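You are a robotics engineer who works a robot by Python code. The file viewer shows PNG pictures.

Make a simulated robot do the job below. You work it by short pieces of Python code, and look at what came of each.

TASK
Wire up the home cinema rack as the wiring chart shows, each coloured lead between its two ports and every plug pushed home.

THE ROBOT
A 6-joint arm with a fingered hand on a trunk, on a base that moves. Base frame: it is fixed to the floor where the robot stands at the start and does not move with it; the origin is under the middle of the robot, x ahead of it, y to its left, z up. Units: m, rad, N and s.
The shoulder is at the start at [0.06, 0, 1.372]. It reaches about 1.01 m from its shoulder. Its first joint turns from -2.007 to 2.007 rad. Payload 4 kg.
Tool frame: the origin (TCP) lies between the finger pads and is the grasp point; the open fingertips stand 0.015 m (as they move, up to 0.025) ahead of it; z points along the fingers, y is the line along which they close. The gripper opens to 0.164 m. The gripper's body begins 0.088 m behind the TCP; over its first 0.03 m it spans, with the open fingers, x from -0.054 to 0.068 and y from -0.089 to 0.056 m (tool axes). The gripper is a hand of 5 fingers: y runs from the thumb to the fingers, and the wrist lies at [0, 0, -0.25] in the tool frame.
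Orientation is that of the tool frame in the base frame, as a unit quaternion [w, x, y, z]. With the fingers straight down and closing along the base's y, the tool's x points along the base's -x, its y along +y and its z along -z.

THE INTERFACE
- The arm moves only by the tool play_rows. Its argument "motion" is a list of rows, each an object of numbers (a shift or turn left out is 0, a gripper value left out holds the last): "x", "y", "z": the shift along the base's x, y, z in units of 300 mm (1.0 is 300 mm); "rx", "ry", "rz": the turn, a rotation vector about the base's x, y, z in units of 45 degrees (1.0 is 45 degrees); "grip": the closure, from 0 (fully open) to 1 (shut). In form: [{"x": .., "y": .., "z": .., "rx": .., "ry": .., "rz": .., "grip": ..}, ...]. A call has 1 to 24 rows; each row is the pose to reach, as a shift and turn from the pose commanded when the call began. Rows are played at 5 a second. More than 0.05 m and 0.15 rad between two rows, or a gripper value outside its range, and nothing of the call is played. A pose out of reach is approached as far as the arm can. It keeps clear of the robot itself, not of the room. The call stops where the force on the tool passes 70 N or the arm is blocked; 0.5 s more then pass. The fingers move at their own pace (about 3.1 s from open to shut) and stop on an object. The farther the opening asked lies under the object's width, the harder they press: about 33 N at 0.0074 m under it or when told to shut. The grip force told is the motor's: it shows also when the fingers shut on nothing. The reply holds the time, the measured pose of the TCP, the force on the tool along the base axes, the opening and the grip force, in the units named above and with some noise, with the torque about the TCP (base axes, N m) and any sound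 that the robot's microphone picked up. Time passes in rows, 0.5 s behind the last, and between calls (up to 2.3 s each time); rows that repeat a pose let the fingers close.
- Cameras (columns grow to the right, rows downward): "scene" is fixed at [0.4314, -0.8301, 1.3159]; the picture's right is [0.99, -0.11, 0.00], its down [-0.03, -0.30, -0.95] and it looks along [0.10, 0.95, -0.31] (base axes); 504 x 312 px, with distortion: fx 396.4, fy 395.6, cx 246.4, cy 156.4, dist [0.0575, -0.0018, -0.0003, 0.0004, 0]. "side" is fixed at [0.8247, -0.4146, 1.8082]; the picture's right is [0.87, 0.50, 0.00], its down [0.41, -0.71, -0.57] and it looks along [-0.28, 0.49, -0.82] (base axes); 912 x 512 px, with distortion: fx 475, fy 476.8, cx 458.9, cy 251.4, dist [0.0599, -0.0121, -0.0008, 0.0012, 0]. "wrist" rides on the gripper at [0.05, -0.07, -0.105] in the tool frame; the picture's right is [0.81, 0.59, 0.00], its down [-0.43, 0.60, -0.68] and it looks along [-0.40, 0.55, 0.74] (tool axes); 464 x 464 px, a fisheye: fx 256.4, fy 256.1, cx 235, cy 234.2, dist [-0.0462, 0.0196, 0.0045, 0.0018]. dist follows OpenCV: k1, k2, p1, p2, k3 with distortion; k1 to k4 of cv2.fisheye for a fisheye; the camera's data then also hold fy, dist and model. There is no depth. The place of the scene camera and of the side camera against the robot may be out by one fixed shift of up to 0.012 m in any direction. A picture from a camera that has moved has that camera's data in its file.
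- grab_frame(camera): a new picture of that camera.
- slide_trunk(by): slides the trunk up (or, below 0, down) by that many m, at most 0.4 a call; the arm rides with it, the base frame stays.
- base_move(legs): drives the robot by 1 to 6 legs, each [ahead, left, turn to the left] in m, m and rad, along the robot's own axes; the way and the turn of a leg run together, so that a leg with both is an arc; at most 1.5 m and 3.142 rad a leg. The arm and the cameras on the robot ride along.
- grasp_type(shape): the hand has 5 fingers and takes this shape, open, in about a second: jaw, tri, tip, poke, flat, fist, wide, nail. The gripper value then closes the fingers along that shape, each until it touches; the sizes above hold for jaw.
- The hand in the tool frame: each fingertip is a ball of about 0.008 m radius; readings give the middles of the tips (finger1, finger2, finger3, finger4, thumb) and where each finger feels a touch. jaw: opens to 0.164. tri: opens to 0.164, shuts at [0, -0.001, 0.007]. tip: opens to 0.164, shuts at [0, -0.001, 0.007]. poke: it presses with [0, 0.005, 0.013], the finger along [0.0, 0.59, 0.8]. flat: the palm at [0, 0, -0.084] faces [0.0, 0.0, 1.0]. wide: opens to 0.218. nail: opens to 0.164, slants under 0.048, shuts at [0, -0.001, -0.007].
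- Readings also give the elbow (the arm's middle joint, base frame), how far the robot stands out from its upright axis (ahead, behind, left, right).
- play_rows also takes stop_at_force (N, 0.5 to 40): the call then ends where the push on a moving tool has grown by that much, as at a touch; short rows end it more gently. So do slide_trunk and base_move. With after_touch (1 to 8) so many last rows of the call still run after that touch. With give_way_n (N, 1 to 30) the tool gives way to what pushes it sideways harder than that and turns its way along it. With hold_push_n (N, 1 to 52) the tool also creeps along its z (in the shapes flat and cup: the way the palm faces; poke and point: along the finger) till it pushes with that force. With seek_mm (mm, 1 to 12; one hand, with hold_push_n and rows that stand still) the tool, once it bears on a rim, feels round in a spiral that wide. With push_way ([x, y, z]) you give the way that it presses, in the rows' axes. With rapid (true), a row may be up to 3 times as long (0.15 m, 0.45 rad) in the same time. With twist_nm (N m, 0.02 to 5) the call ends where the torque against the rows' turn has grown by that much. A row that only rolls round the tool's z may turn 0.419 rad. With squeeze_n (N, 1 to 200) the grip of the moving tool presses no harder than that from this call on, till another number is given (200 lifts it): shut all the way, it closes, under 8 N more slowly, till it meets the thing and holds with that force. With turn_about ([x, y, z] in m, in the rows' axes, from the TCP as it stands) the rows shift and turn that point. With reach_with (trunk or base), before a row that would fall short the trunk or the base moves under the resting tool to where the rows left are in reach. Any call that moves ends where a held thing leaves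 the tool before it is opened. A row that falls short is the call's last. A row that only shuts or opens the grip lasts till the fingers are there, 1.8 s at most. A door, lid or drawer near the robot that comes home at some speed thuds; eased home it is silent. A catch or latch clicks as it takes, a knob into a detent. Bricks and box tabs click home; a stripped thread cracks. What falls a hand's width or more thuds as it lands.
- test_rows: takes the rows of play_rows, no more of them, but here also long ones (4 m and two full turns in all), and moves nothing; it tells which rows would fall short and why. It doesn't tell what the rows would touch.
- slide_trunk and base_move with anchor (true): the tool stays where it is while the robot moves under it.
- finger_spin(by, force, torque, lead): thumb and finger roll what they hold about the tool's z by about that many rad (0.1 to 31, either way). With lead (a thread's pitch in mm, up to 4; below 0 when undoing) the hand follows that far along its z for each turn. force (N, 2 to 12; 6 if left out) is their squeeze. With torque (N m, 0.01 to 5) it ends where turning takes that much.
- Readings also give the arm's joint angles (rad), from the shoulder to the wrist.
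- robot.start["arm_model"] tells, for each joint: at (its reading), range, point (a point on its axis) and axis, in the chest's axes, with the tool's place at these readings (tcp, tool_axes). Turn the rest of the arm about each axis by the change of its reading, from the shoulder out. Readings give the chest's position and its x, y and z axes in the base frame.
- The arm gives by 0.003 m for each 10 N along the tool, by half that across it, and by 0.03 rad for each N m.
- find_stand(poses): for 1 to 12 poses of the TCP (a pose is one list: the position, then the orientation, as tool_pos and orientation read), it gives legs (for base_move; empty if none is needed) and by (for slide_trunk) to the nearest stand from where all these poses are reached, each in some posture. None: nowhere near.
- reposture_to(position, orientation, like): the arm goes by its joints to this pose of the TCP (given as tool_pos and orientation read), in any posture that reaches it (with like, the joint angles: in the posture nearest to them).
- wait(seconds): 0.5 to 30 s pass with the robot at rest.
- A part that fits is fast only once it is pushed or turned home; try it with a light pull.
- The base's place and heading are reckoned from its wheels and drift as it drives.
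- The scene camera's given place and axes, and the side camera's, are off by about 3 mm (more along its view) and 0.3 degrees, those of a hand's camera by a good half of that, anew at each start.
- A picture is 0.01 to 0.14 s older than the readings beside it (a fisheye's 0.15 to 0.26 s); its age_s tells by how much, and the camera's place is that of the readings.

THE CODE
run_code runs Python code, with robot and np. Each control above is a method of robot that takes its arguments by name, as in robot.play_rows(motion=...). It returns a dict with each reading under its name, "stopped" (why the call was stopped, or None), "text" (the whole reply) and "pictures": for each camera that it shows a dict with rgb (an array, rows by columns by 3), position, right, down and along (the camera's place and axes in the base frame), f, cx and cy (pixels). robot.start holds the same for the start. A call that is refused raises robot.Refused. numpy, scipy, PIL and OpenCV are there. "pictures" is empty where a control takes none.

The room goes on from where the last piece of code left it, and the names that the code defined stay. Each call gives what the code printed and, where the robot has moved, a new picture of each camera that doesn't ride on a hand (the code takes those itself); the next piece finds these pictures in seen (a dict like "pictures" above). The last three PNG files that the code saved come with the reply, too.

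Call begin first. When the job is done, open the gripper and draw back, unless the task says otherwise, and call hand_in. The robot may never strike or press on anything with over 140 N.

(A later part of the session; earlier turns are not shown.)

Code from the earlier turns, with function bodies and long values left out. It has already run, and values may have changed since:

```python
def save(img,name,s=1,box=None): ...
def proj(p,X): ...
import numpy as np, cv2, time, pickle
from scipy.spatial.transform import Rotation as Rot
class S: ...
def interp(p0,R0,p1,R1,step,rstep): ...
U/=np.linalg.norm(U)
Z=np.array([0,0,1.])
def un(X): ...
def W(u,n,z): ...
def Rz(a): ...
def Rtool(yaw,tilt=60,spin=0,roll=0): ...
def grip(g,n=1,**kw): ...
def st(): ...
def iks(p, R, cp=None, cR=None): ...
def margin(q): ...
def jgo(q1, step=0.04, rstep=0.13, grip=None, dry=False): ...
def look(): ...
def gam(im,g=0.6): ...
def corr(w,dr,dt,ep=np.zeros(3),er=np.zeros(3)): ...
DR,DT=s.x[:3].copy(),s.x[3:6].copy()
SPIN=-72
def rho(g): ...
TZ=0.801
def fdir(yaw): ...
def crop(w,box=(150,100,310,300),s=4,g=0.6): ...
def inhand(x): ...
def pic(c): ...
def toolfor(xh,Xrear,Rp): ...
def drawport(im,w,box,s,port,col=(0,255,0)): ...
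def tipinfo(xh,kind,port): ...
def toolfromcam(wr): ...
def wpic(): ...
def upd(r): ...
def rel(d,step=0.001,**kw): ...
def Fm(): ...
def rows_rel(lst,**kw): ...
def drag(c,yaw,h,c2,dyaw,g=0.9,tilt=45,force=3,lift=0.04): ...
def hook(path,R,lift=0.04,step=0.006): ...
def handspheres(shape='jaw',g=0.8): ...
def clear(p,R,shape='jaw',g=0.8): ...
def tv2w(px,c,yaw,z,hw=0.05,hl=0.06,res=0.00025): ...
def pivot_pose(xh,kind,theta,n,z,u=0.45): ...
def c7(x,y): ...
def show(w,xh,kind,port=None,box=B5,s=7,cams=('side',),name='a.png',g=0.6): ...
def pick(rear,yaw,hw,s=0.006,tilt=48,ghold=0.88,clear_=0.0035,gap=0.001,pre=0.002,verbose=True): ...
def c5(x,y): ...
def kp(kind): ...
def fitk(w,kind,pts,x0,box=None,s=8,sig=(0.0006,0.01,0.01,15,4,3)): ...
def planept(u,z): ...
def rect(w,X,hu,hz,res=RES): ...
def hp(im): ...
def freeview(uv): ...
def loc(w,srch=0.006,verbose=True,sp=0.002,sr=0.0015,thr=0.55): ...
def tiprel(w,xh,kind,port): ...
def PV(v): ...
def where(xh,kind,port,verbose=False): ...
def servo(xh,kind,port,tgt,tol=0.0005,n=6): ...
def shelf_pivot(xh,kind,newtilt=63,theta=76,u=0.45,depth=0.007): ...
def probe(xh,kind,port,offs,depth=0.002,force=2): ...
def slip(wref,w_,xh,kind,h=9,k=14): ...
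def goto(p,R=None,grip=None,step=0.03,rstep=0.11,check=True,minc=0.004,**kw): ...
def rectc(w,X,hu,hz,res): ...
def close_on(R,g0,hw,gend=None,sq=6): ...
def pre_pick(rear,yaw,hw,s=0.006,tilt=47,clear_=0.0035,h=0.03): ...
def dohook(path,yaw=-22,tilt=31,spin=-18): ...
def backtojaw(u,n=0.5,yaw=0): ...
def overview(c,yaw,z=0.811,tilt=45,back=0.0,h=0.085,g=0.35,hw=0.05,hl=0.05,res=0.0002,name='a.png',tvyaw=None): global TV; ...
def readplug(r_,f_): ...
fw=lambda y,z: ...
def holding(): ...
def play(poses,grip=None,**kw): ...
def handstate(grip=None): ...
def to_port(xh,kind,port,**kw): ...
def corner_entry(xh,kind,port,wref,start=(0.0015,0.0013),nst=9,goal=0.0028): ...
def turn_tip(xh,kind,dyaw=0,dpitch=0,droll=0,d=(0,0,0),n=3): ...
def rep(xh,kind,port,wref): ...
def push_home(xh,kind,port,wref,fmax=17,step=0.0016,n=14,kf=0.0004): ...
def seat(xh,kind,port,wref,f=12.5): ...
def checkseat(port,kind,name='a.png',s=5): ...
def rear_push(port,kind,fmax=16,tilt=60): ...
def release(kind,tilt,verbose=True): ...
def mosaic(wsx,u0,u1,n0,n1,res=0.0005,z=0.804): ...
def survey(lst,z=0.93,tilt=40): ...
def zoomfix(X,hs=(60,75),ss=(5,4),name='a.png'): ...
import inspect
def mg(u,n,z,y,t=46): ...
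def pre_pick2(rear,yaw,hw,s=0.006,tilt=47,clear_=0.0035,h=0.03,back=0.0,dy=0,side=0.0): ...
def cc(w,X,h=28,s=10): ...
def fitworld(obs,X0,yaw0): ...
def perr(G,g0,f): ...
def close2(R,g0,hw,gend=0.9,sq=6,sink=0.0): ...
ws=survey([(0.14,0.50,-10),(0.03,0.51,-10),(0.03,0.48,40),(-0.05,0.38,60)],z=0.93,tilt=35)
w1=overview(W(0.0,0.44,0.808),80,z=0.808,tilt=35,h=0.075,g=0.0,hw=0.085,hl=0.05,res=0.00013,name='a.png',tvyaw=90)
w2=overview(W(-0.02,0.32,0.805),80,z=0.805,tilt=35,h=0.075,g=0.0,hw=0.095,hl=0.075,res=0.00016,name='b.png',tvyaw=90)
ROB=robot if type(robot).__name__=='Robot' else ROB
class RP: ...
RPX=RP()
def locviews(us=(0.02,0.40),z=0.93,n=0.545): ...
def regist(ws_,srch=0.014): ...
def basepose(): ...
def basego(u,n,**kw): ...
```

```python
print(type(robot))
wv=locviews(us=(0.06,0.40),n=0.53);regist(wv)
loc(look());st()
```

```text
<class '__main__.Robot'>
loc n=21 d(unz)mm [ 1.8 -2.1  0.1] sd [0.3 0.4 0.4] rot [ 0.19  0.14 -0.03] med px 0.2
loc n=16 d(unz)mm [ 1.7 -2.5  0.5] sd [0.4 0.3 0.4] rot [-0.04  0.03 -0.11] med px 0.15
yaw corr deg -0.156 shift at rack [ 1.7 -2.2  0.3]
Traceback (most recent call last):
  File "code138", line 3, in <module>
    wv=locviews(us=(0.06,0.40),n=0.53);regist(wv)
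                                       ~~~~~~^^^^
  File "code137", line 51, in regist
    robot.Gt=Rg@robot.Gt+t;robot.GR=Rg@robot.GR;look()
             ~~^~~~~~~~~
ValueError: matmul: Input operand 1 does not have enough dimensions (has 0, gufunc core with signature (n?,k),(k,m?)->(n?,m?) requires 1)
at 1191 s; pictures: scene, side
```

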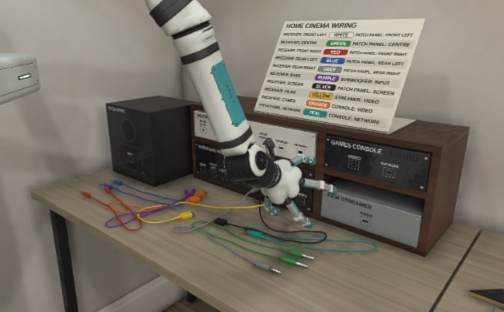

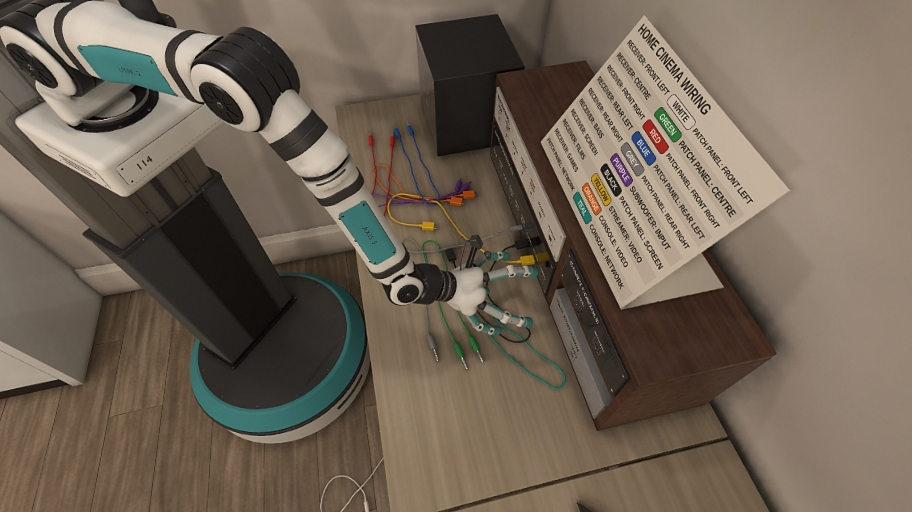

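```python
S.GR=np.eye(3);S.Gt=np.zeros(3)
def wpic():
    wr=dict(robot.grab_frame(camera='wrist')['pictures']['wrist'])
    wr['position']=S.GR@wr['position']+S.Gt
    for k in ('right','down','along'): wr[k]=S.GR@wr[k]
    S.p,S.R=toolfromcam(wr)
    w=corr(wr,DR,DT);w['tp']=S.p.copy();w['tR']=S.R.copy();S.w=w;return w
def upd(r):
    if 'tool_pos' in r:
        S.r=r;S.q=np.array(r['joint angles'],float)
        S.cp=S.GR@np.array(r['chest position'],float)+S.Gt;S.cR=S.GR@np.array(r['chest axes'],float).T
        wpic()
        for k in r:
            if 'sound' in k or 'hear' in k: print('SOUND',k,r[k])
    return r
def regist(ws_,srch=0.014):
    P_=[];Q_=[];ys=[]
    for w_ in ws_:
        wl=loc(w_,srch=srch,sp=0.01,sr=0.003)
        if wl is None: continue
        X=w_['position']+w_['along']*0.12;Qm=Rot.from_rotvec(wl['dx'][3:]).as_matrix()
        P_.append(X);Q_.append(wl['position']+Qm@(X-w_['position']));ys.append(wl['dx'][5])
    P_=np.array(P_);Q_=np.array(Q_);pc,qc=P_.mean(0),Q_.mean(0)
    if len(P_)>1:
        a=(P_-pc)[:,:2];b=(Q_-qc)[:,:2];th=np.arctan2((a[:,0]*b[:,1]-a[:,1]*b[:,0]).sum(),(a*b).sum())
    else: th=ys[0]
    Rg=Rz(th);t=qc-Rg@pc;t[2]=0
    print('yaw corr deg',round(np.degrees(th),3),'shift at rack',np.round(un(qc-pc)*1000,1))
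    S.Gt=Rg@S.Gt+t;S.GR=Rg@S.GR;look()
def basepose():
    x,y,h=S.r['robot x, y, heading'];p=S.GR@np.array([x,y,0])+S.Gt;return p,h+np.arctan2(S.GR[1,0],S.GR[0,0])
regist(wv);loc(look());st()
def Rv(yaw,tilt=0):   # hand upright, tool x along heading yaw (closing line across it)
    f=fdir(yaw);x=f*np.cos(np.radians(tilt))+Z*np.sin(np.radians(tilt));z=-Z*np.cos(np.radians(tilt))+f*np.sin(np.radians(tilt))
    return np.column_stack([x,np.cross(z,x),z])
for u,n,z in [(-0.03,0.415,0.82),(-0.03,0.42,1.2),(0.35,0.42,0.9),(-0.02,0.245,0.82),(-0.02,0.3,1.25)]:
    print(u,n,z)
    for y in (-90,90,0,180):
        print('  ',y,[(round(float(margin(q)),2),round(float(q[6]),1)) for q in iks(W(u,n,z),Rv(y))])
```

```text
loc n=21 d(unz)mm [ 1.8 -2.1  0.1] sd [0.3 0.4 0.4] rot [ 0.19  0.14 -0.03] med px 0.2
loc n=16 d(unz)mm [ 1.7 -2.5  0.5] sd [0.4 0.3 0.4] rot [-0.04  0.03 -0.11] med px 0.15
yaw corr deg -0.156 shift at rack [ 1.7 -2.2  0.3]
loc n=16 d(unz)mm [-0.   0.1  0.2] sd [0.3 0.2 0.3] rot [-0.    0.   -0.01] med px 0.13
t 1192.5 unz [0.402  0.5294 0.9285] F [0.1733 0.1116 0.2   ] open 0.1464 gf 0.0 q [-0.087  1.311  0.     1.459 -0.883 -0.744  2.224]
-0.03 0.415 0.82
   -90 [(0.05, -2.9), (-0.28, 0.2)]
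   90 [(1.01, 0.2), (-0.28, -2.9)]
   0 [(1.01, 1.8), (-0.28, -1.4)]
   180 [(1.01, -1.4), (-0.28, 1.8)]
-0.03 0.42 1.2
   -90 [(0.05, -3.0), (-0.28, 0.2)]
   90 [(0.51, 0.2), (-0.28, -3.0)]
   0 [(0.51, 1.8), (-0.28, -1.4)]
   180 [(0.51, -1.4), (-0.28, 1.8)]
0.35 0.42 0.9
   -90 [(0.35, 2.7), (-0.28, -0.5)]
   90 [(0.84, -0.5), (-0.28, 2.7)]
   0 [(0.84, 1.1), (-0.28, -2.1)]
   180 [(0.84, -2.1), (-0.28, 1.1)]
-0.02 0.245 0.82
   -90 [(-0.26, 0.2), (0.1, -2.9)]
   90 [(-0.26, -2.9), (0.54, 0.2)]
   0 [(-0.26, -1.3), (0.54, 1.8)]
   180 [(-0.26, 1.8), (0.54, -1.3)]
-0.02 0.3 1.25
   -90 [(0.08, -2.9), (-0.28, 0.2)]
   90 [(0.41, 0.2), (-0.28, -2.9)]
   0 [(0.41, 1.8), (-0.28, -1.3)]
   180 [(0.41, -1.3), (-0.28, 1.8)]
at 1192 s; pictures: scene, side
```

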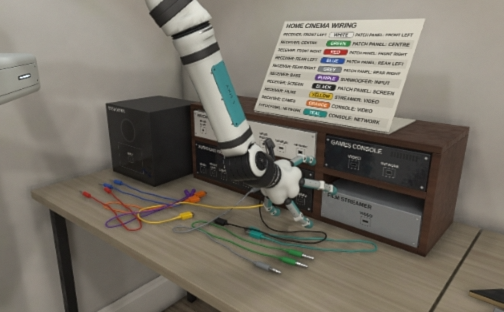

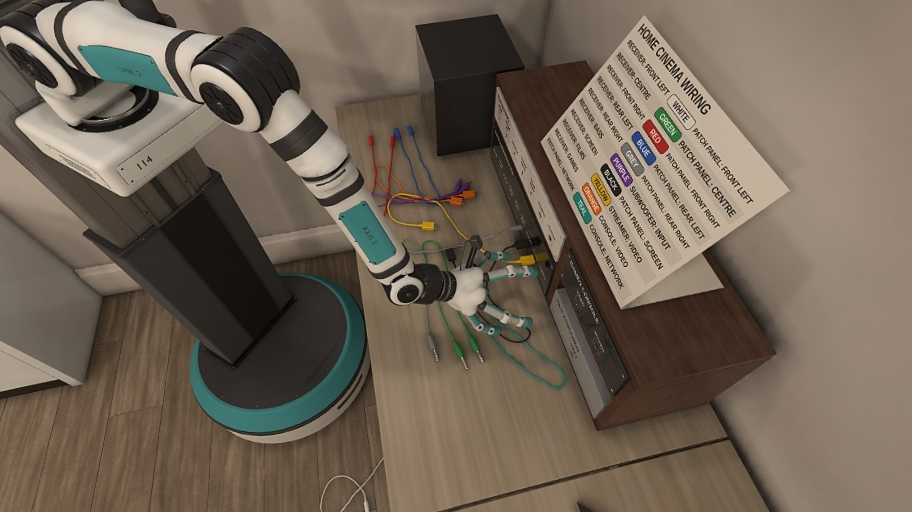

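```python
def ikn(p,R):
    s=iks(p,R)
    return min(s,key=lambda q:abs(q[4])+(5 if q[3]<0 else 0)) if len(s) else None
def mg(u,n,z,y,t=46):
    q=ikn(W(u,n,z),Rtool(y,t,SPIN));return -9 if q is None else round(float(margin(q)),2)
def shape(s):
    upd(robot.grasp_type(shape=s));look()
def ftips(): print(S.r['shape'],np.round(np.array(S.r['fingertips'])*1000).astype(int).tolist(),S.r['opening'],S.r['grip_force'],S.r.get('touch'))
goto(W(0.30,0.46,1.0),Rtool(0,45,SPIN));goto(W(0.08,0.40,1.02),Rv(90),rstep=0.13)
print(S.q)
for s_ in ('tip','tri','nail'):
    shape(s_);grip(0.8,1,squeeze_n=10);grip(0.8,2);ftips();grip(0.95,3);ftips()
    if s_=='tip': wt=look()
wn=look();save(np.hstack([gam(wt['rgb'],0.7),gam(wn['rgb'],0.7)]),'a.png',1.5)
```

```text
Traceback (most recent call last):
  File "code140", line 10, in <module>
    goto(W(0.30,0.46,1.0),Rtool(0,45,SPIN));goto(W(0.08,0.40,1.02),Rv(90),rstep=0.13)
                                            ~~~~^^^^^^^^^^^^^^^^^^^^^^^^^^^^^^^^^^^^^
  File "code65", line 21, in goto
    if e>0.004: raise RuntimeError('path not reachable %.3f %s'%(e,qs[-1]))
                ^^^^^^^^^^^^^^^^^^^^^^^^^^^^^^^^^^^^^^^^^^^^^^^^^^^^^^^^^^^
RuntimeError: path not reachable 0.039 [-0.674   0.7422  0.      1.9241 -2.8623 -0.4444  2.8106]
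at 1194 s; pictures: scene, side
```

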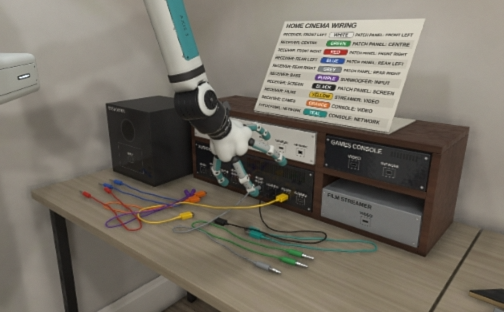

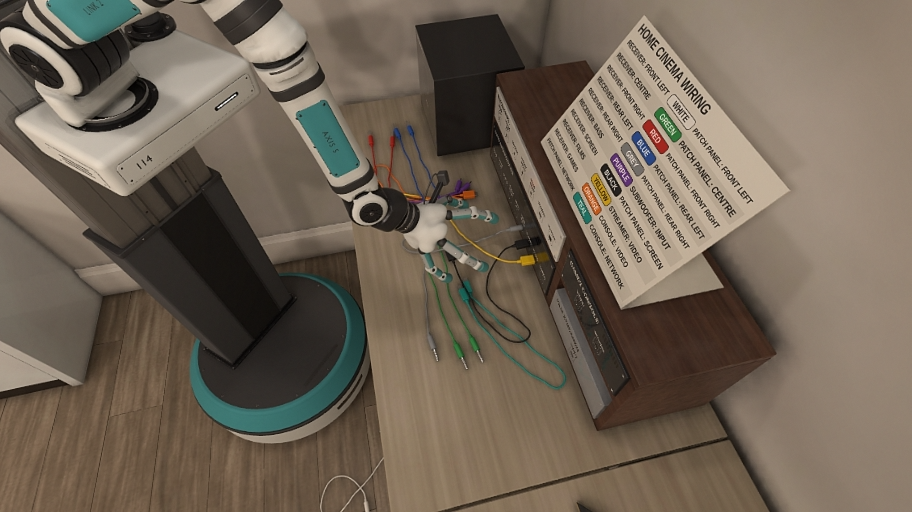

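```python
q1=ikn(W(0.10,0.38,1.02),Rv(90));print(S.q,q1)
print(jgo(q1,dry=True))
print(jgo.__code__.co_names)
```

```text
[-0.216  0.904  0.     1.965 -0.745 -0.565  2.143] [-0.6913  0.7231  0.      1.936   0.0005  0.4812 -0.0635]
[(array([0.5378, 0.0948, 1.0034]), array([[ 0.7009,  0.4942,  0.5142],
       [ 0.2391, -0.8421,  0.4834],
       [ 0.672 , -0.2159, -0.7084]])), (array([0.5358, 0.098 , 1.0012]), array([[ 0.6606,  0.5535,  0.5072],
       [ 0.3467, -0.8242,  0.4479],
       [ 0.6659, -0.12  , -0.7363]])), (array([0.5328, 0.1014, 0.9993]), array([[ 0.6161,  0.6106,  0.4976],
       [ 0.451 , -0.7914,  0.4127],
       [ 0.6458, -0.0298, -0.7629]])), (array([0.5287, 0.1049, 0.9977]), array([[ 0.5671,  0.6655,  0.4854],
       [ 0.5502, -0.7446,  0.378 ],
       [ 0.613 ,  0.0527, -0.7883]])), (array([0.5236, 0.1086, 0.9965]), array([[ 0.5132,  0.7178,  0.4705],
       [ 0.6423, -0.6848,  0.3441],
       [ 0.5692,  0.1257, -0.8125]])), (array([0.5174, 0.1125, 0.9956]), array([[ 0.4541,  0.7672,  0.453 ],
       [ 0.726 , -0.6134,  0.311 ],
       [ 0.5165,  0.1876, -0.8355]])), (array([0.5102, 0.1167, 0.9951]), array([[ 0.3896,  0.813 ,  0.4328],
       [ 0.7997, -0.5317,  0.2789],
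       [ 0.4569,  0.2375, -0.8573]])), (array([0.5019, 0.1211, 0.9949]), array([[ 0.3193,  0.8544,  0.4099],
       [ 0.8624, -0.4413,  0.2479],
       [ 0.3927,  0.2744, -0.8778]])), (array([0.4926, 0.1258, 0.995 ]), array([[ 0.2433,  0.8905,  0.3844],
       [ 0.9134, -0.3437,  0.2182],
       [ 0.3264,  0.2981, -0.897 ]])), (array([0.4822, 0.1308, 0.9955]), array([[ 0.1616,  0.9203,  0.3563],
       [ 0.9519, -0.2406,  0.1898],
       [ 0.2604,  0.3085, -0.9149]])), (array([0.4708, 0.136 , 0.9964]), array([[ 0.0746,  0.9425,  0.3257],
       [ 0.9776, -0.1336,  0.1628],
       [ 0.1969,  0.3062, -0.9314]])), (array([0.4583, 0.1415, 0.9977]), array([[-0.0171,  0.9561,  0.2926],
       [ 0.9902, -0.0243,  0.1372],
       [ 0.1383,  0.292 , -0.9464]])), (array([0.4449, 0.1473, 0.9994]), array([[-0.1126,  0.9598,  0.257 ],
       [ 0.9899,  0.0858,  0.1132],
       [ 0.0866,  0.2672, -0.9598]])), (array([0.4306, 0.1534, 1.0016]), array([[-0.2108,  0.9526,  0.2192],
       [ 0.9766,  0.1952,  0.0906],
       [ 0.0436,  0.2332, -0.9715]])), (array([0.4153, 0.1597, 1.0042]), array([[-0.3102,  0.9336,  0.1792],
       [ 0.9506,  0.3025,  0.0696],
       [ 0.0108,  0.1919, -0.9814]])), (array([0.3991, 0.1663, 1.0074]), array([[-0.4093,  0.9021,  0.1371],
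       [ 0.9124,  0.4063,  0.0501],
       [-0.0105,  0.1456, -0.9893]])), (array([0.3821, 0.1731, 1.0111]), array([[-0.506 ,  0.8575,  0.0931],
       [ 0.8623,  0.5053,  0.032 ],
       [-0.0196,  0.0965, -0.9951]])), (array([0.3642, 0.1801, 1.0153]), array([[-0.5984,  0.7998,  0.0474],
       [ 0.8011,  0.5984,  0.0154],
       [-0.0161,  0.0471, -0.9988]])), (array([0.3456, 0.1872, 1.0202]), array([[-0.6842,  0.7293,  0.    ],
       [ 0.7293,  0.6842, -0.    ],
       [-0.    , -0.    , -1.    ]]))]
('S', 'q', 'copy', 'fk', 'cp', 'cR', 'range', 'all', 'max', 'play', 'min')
at 1194 s; pictures: none, as the robot has not moved
```

```python
jgo(q1);print(S.q)
for s_ in ('tip','tri','nail'):
    shape(s_);grip(0.8,1,squeeze_n=10);grip(0.8,2);ftips();grip(0.95,3);ftips()
    if s_=='tip': wt=look()
wn=look();save(np.hstack([gam(wt['rgb'],0.7),gam(wn['rgb'],0.7)]),'a.png',1.5)
```

```text
[-0.696  0.724  0.     1.929  0.003  0.489 -0.059]
tip [[112, -37, -9], [14, 19, 6], [-15, 20, 6], [-111, -36, -11], [-1, -24, 7]] 0.0325 0.1 None
tip [[111, -36, -10], [8, 9, 6], [-8, 9, 6], [-107, -35, -6], [0, -11, 6]] 0.0091 0.1 None
tri [[113, -37, -11], [14, 19, 6], [-14, 21, 7], [-113, -37, -11], [0, -24, 6]] 0.033 0.2 None
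tri [[110, -36, -8], [8, 8, 7], [-6, 10, 7], [-113, -37, -11], [0, -12, 6]] 0.0082 0.1 None
nail [[110, -36, -9], [14, 19, -7], [-14, 21, -8], [-113, -36, -11], [0, -24, -6]] 0.0326 0.1 None
nail [[112, -37, -12], [7, 10, -7], [-7, 10, -7], [-111, -36, -8], [0, -12, -6]] 0.0079 0.0 None
at 1221 s; pictures: scene, side, a.png
```

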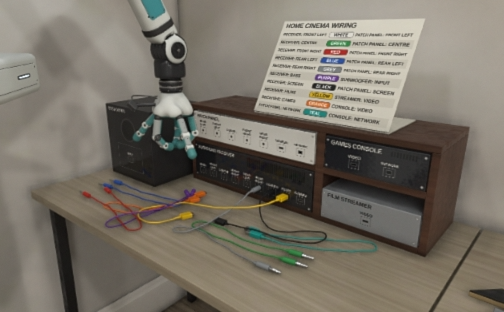

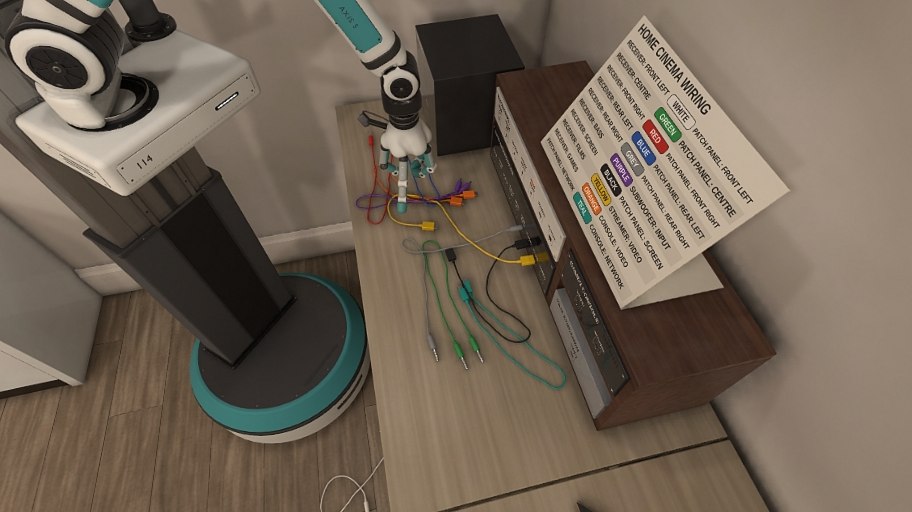

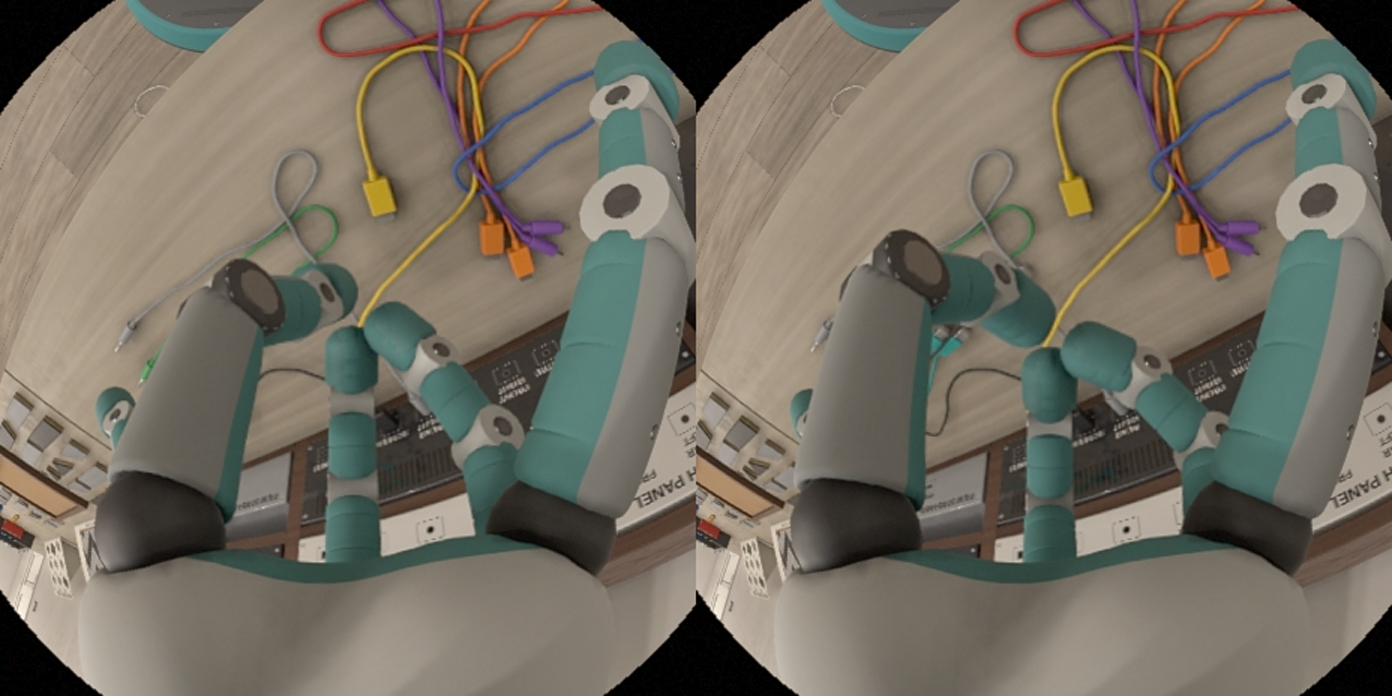

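```python
def hsvmask(w,col):
    h=cv2.cvtColor(cv2.GaussianBlur(w['rgb'],(0,0),0.6),cv2.COLOR_RGB2HSV).astype(np.float32);H,Sa=h[...,0]*2,h[...,1]/255
    c,wd,smin=dict(blue=(218,18,0.3),purple=(278,25,0.3),red=(2,9,0.5),orange=(24,8,0.6),yellow=(48,9,0.55),green=(122,25,0.35),teal=(170,14,0.45))[col]
    return ((abs((H-c+180)%360-180)<wd)&(Sa>smin)).astype(np.float32)
def cord3d(wsl,col,X0,d,hw=0.012,z0=0.801,z1=0.83,verbose=True):
    d=d/np.linalg.norm(d);lat=np.cross(d,Z);ls=np.arange(-hw,hw,0.0004);zs=np.arange(z0,z1,0.0004);L_,Z_=np.meshgrid(ls,zs)
    X=np.array([X0[0],X0[1],0])+L_[...,None]*lat+Z_[...,None]*Z;sc=np.zeros(L_.shape)
    for w_ in wsl:
        uv=proj(w_,X.reshape(-1,3)).reshape(L_.shape+(2,)).astype(np.float32)
        sc+=cv2.remap(cv2.GaussianBlur(hsvmask(w_,col),(0,0),1.8),uv[...,0],uv[...,1],cv2.INTER_LINEAR)
    i=np.unravel_index(np.argmax(sc),sc.shape)
    if verbose: print(un(X[i]),'score',round(sc[i],2),'of',len(wsl))
    return X[i]
print([np.round(un(w_['position']),3).tolist() for w_ in ws+[w1,w2,wn]])
for u in (-0.08,-0.06,-0.04,-0.025,-0.01,0.01):
    cord3d([ws[1],ws[2],ws[3],w1,w2,wn],'blue',W(u,0.413,0),U)
```

```text
[[0.105, 0.51, 1.059], [-0.002, 0.521, 1.063], [0.001, 0.459, 1.058], [-0.072, 0.352, 1.062], [0.009, 0.397, 1.0], [-0.016, 0.276, 1.0], [0.048, 0.315, 1.125]]
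[-0.08    0.4098  0.8054] score 2.8 of 6
[-0.06    0.4114  0.807 ] score 2.77 of 6
[-0.04    0.4102  0.811 ] score 3.0 of 6
[-0.025   0.4118  0.8146] score 4.37 of 6
[-0.01    0.4166  0.8142] score 3.66 of 6
[0.01   0.4186 0.8166] score 3.29 of 6
at 1221 s; pictures: none, as the robot has not moved
```

```python
def vgo(p,R=None,**kw):
    R=S.R if R is None else R
    return play(interp(S.p,S.R,np.array(p,float),R,kw.pop('step',0.02),kw.pop('rstep',0.1)),kw.pop('grip',None),**kw)
def tip_down(X,yaw,g=0.87,zc=None,h=0.03):
    R=Rv(yaw);off=R@np.array([0,-0.0955*rho(g),0.0065]);zc=TZ+0.008 if zc is None else zc
    P_=np.array([X[0],X[1],zc])-off
    vgo(P_+Z*h,R);grip(g,1,squeeze_n=10);grip(g,2);look();e=S.p-(P_+Z*h);e[2]=0
    vgo(P_+Z*0.014-e*0.7,R,step=0.005);look();e=S.p-P_;e[2]=0
    r=vgo(P_-Z*0.002-e*0.7,R,step=0.0012,stop_at_force=1.5);look();print('down err',np.round(un(S.p-P_)*1000,1),np.round(Fm(),1));ftips()
shape('tip');grip(0.87,1,squeeze_n=10);grip(0.87,1)
vgo(W(-0.037,0.412,0.90),Rv(90))
tip_down(W(-0.037,0.4108,0),90)
save(crop(S.w,(160,120,330,310),5,0.7),'a.png')
```

```text
down err [-1.2 -1.1 -0.2] [ 0.1 -0.   0. ]
tip [[111, -36, -10], [11, 15, 6], [-11, 15, 6], [-114, -37, -10], [1, -20, 7]] 0.0227 0.0 [None, None, None, None, [0.0006, -0.0203, 0.0158]]
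at 1237 s; pictures: scene, side, a.png
```

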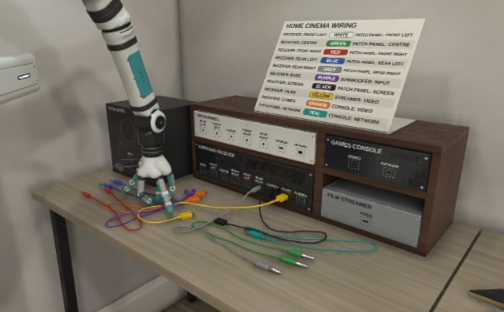

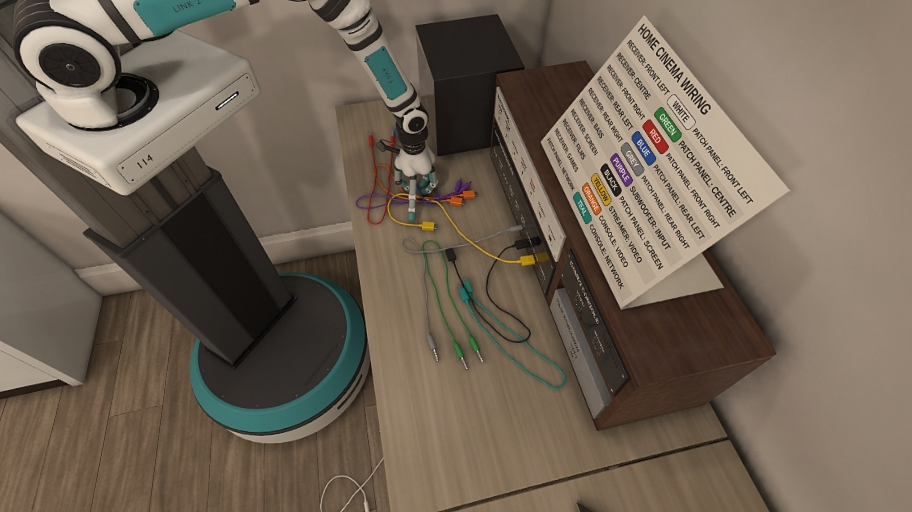

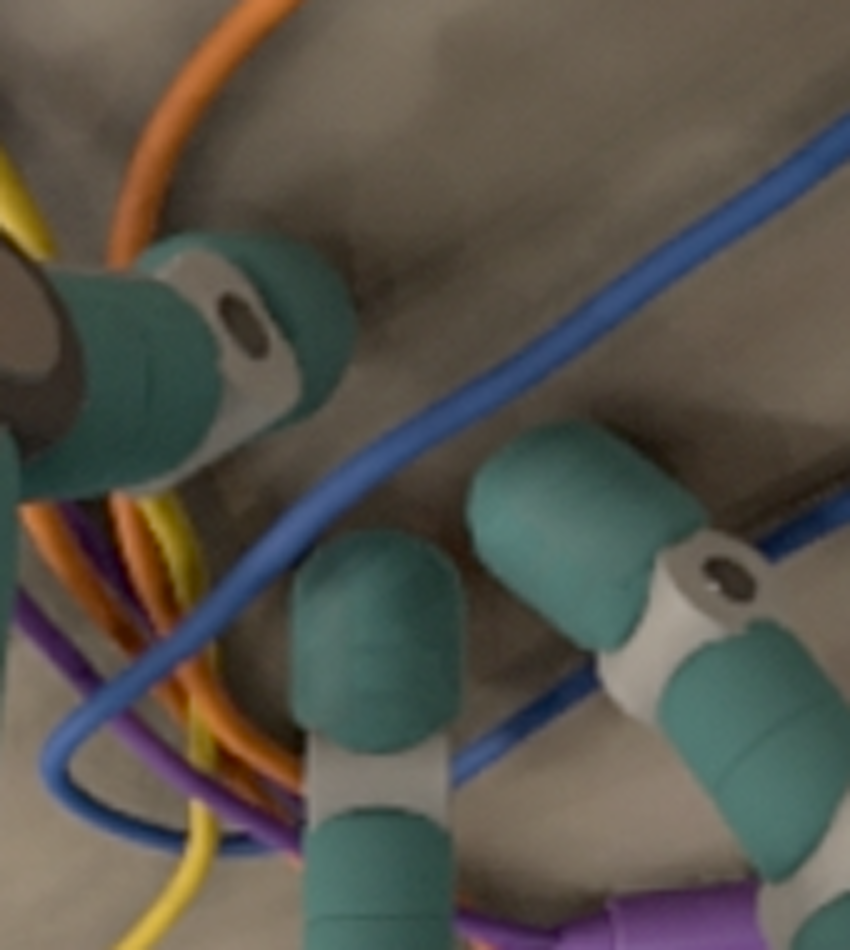

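```python
rows_rel([(Z*0.0005,0.87)]*2);grip(1.0,3,squeeze_n=12);grip(1.0,2);ftips();w_a=look()
rel(Z*0.04+U*0.02,step=0.005);w_b=look();ftips();print(Fm())
save(np.hstack([crop(x_,(160,120,330,310),4,0.7) for x_ in (w_a,w_b)]),'a.png')
def views(box=(335,90,600,420),s=3,box2=(60,140,400,300),s2=4):
    a=pic('side');b=pic('scene');save(a['rgb'],'b.png',s,box);save(b['rgb'],'c.png',s2,box2)
views()
```

```text
tip [[95, -31, 2], [5, 4, 11], [-4, 3, 9], [-96, -32, 2], [-1, -10, 9]] 0.0001 11.5 [None, None, None, None, [-0.0001, -0.0116, 0.0189]]
tip [[95, -31, 2], [5, 4, 11], [-4, 2, 9], [-97, -31, 2], [0, -9, 10]] 0.0001 11.8 None
[-0.0211 -0.2271  0.05  ]
at 1245 s; pictures: scene, side, a.png, b.png, c.png
```

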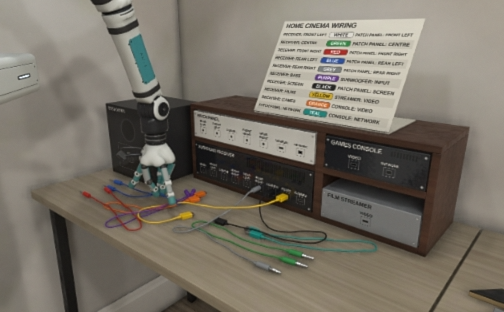

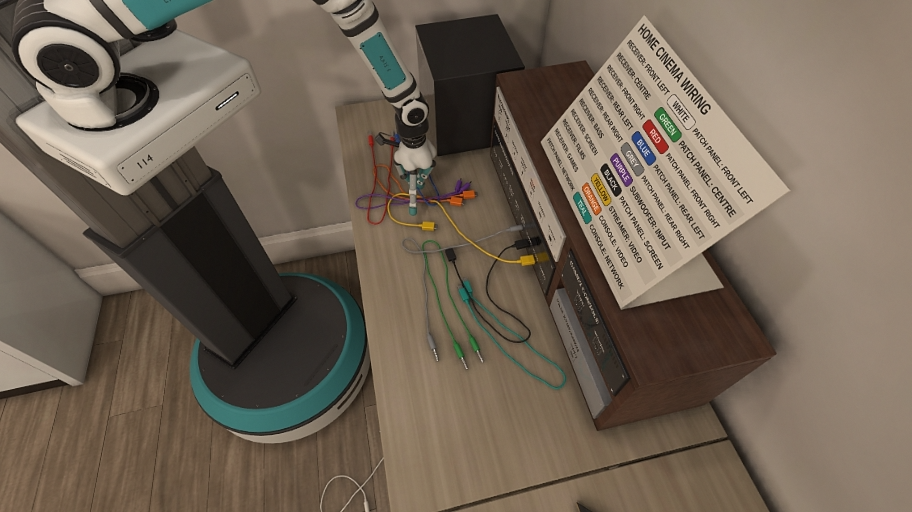

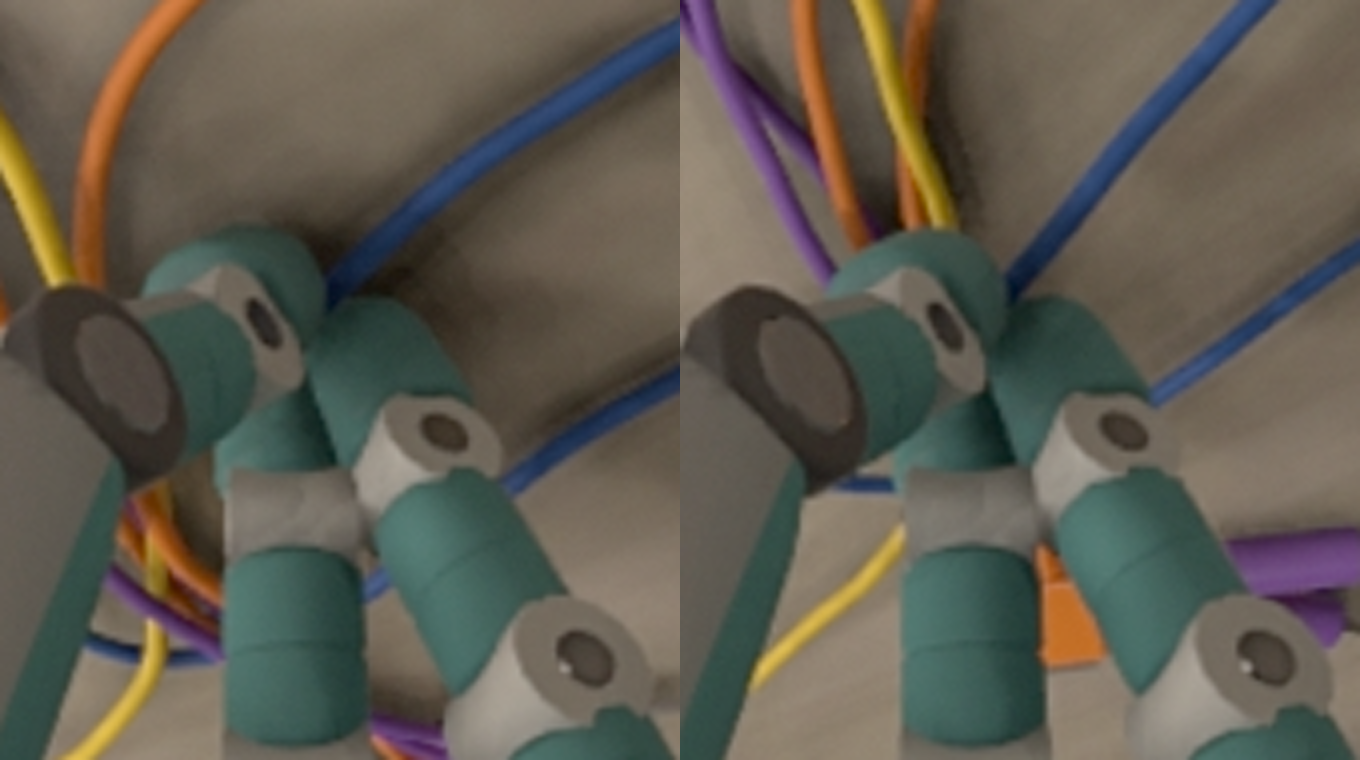

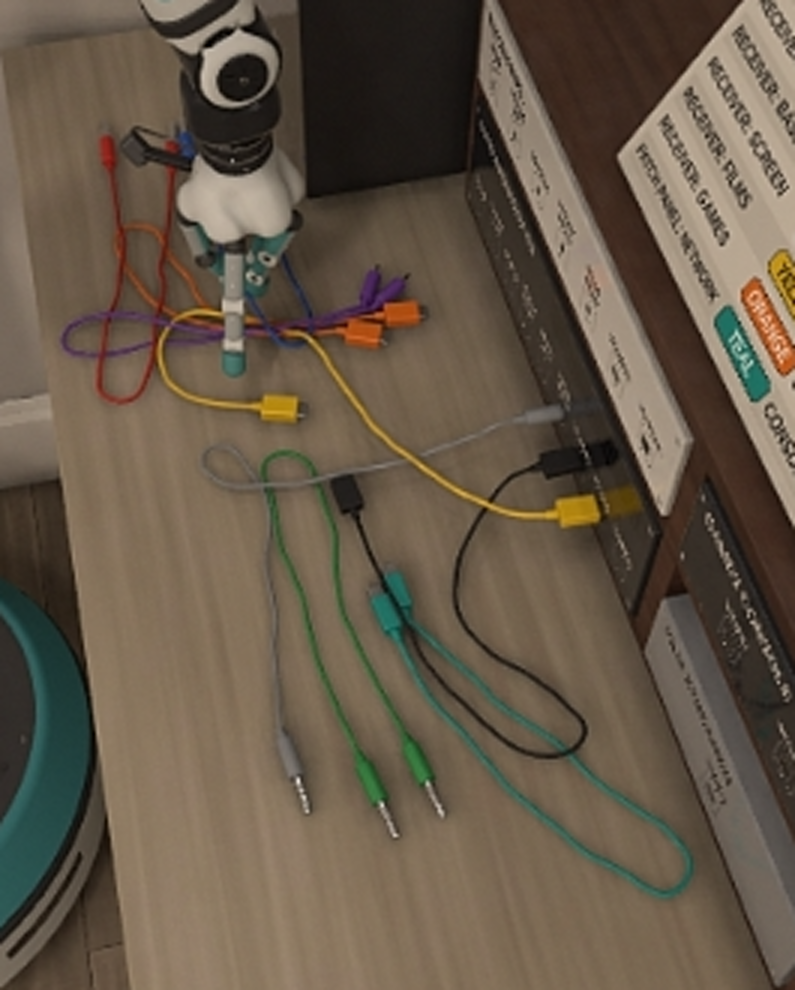

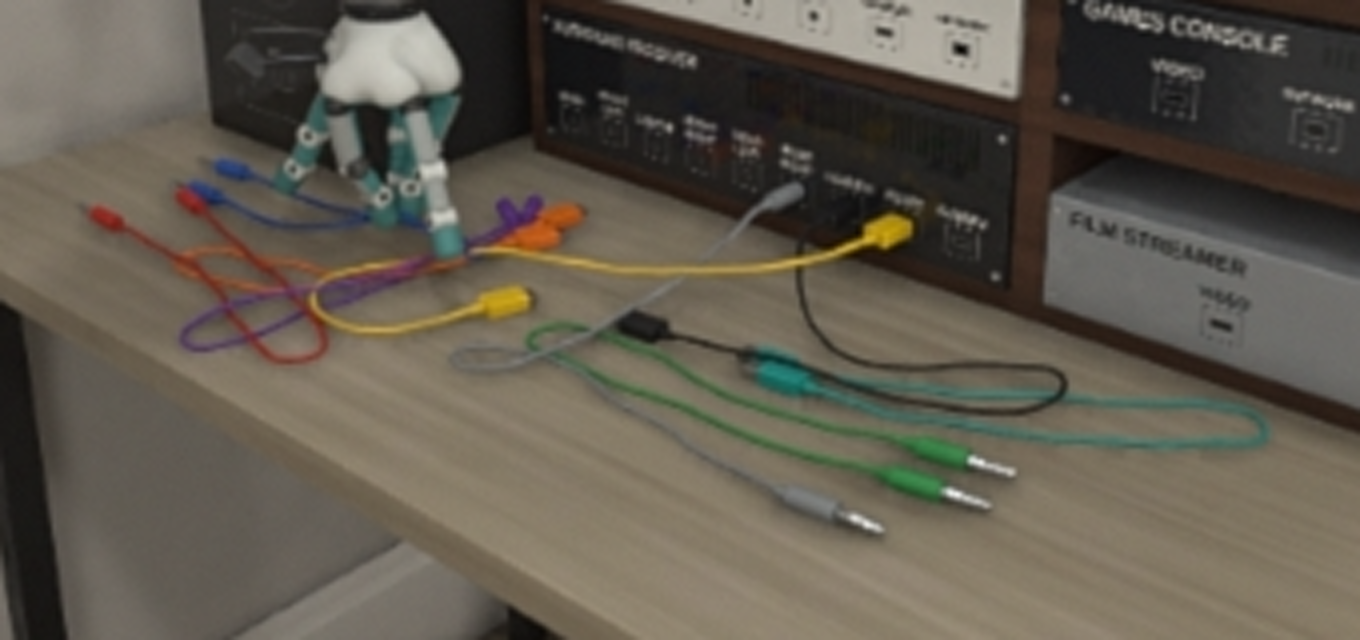

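```python
vgo(W(0.05,0.42,0.93),step=0.008);print(Fm());vgo(W(0.14,0.42,1.02),step=0.008);look();print(Fm());ftips()
views()
```

```text
[ 0.912   0.2413 -0.2   ]
[ 0.0396 -0.1332 -0.48  ]
tip [[95, -31, 2], [4, 3, 10], [-4, 2, 9], [-97, -31, 2], [0, -9, 10]] 0.0001 11.4 None
at 1252 s; pictures: scene, side, b.png, c.png
```

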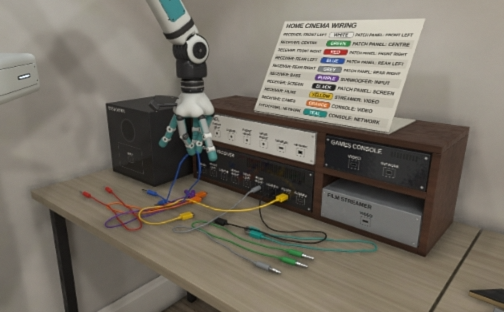

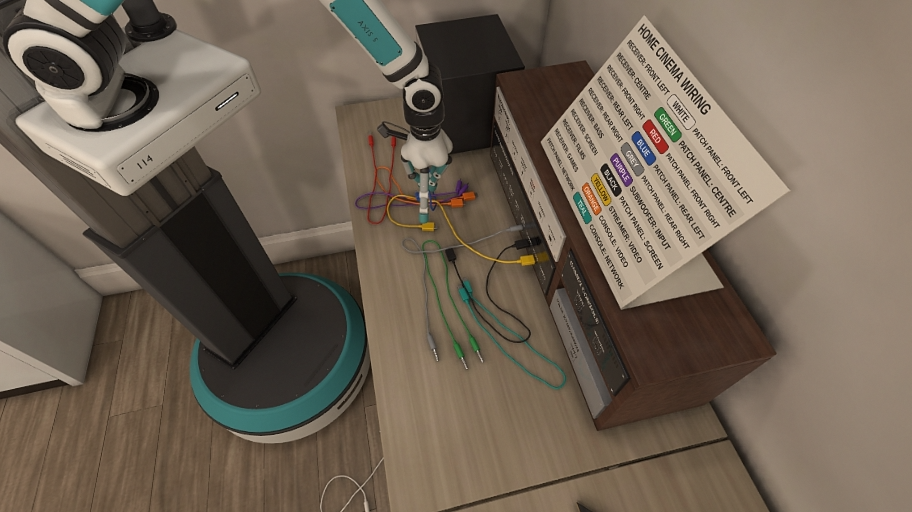

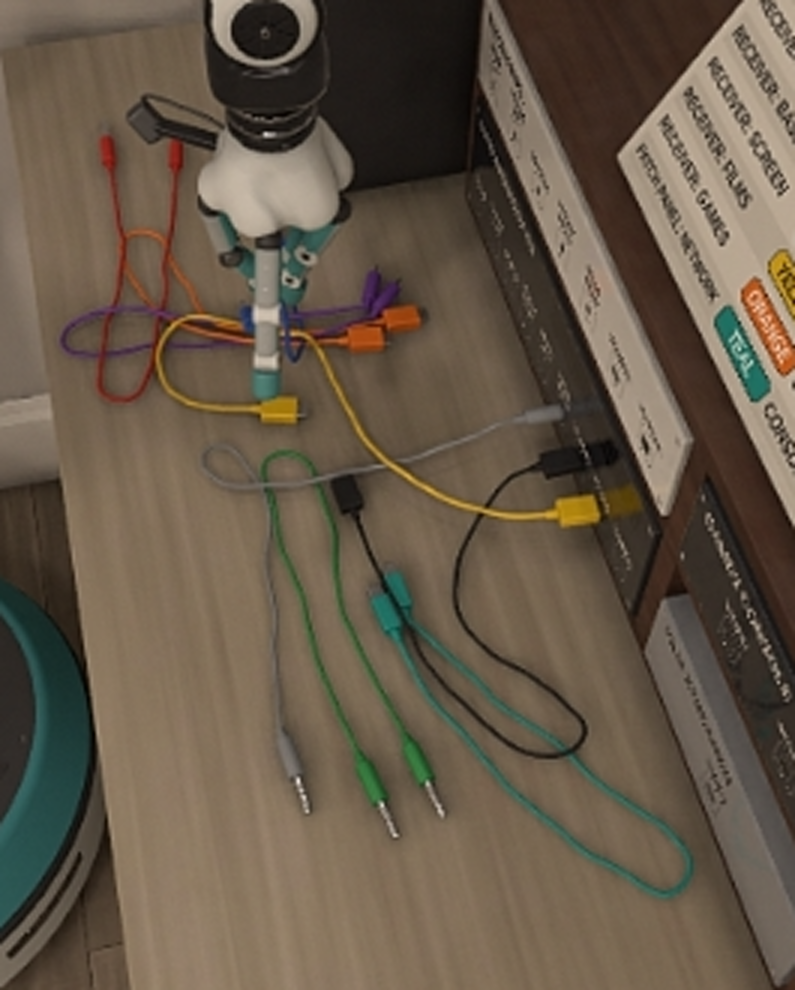

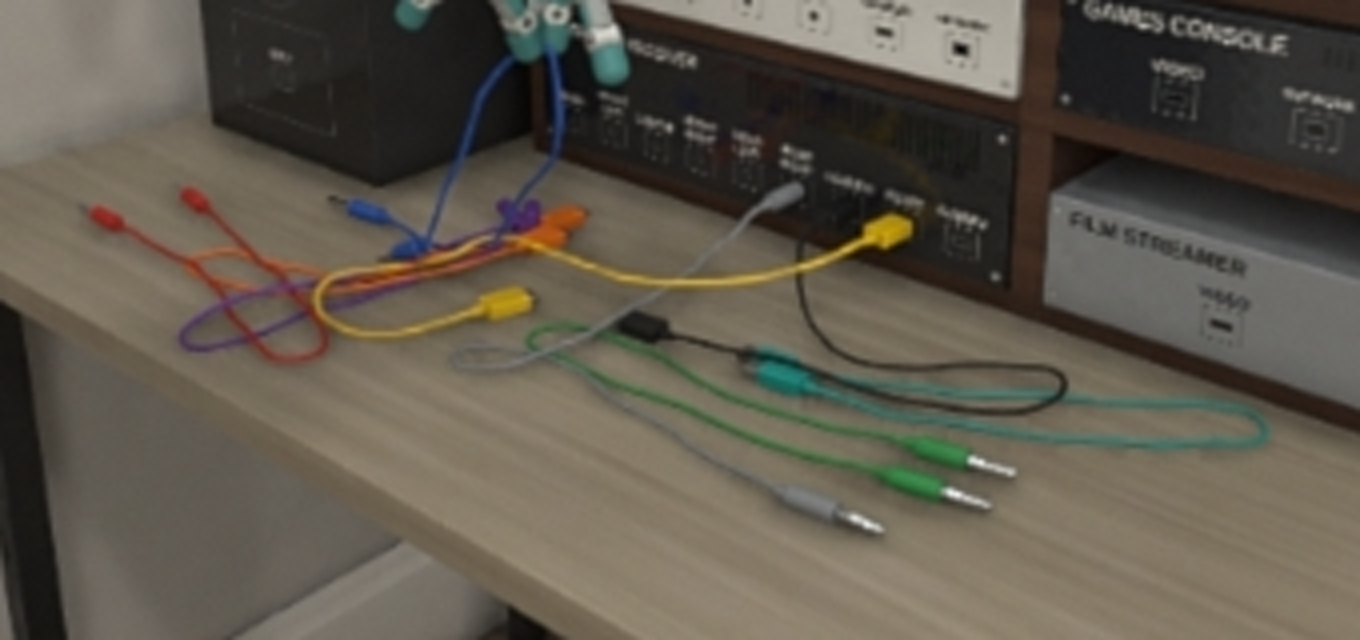

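```python
vgo(W(0.13,0.43,1.13),step=0.008);look();print(Fm());b1=pic('scene')
vgo(W(0.14,0.43,1.22),step=0.006);look();print(Fm());ftips();b2=pic('scene')
save(np.hstack([x_['rgb'][60:260,70:300] for x_ in (b1,b2)]),'a.png',3.5)
```

```text
[-0.4611 -0.4038 -0.65  ]
[-0.0127  0.1765 -0.58  ]
tip [[95, -31, 2], [4, 3, 10], [-4, 1, 9], [-97, -31, 2], [0, -8, 9]] 0.0001 11.9 None
at 1261 s; pictures: scene, side, a.png
```

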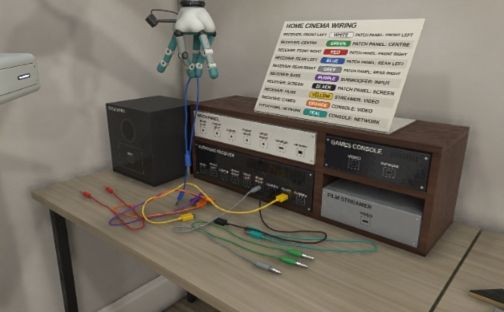

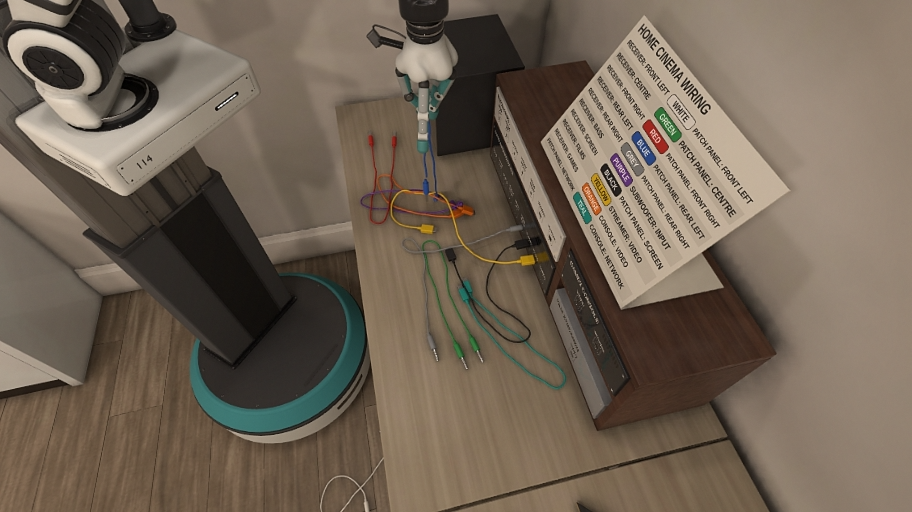

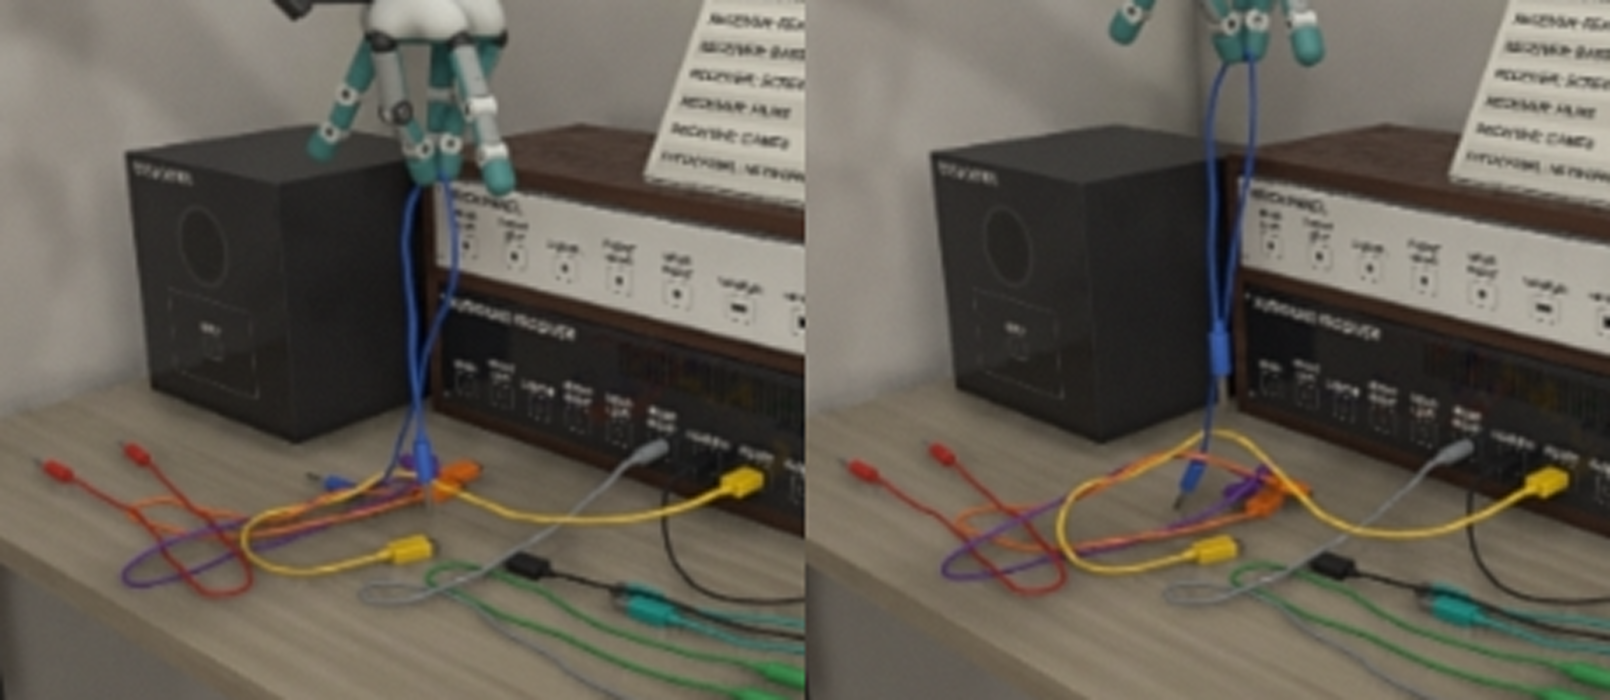

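```python
ims=[]
for p_ in [(0.08,0.43,1.22),(0.03,0.43,1.22),(-0.01,0.43,1.23)]:
    vgo(W(*p_),step=0.006);upd(robot.wait(seconds=0.7));print(Fm());ims.append(pic('scene')['rgb'][100:260,90:290])
save(np.hstack(ims),'a.png',3)
```

```text
[ 0.1113  0.0601 -0.08  ]
[ 0.321  -0.0817  0.06  ]
[ 0.2818  0.0373 -0.66  ]
at 1273 s; pictures: scene, side, a.png
```

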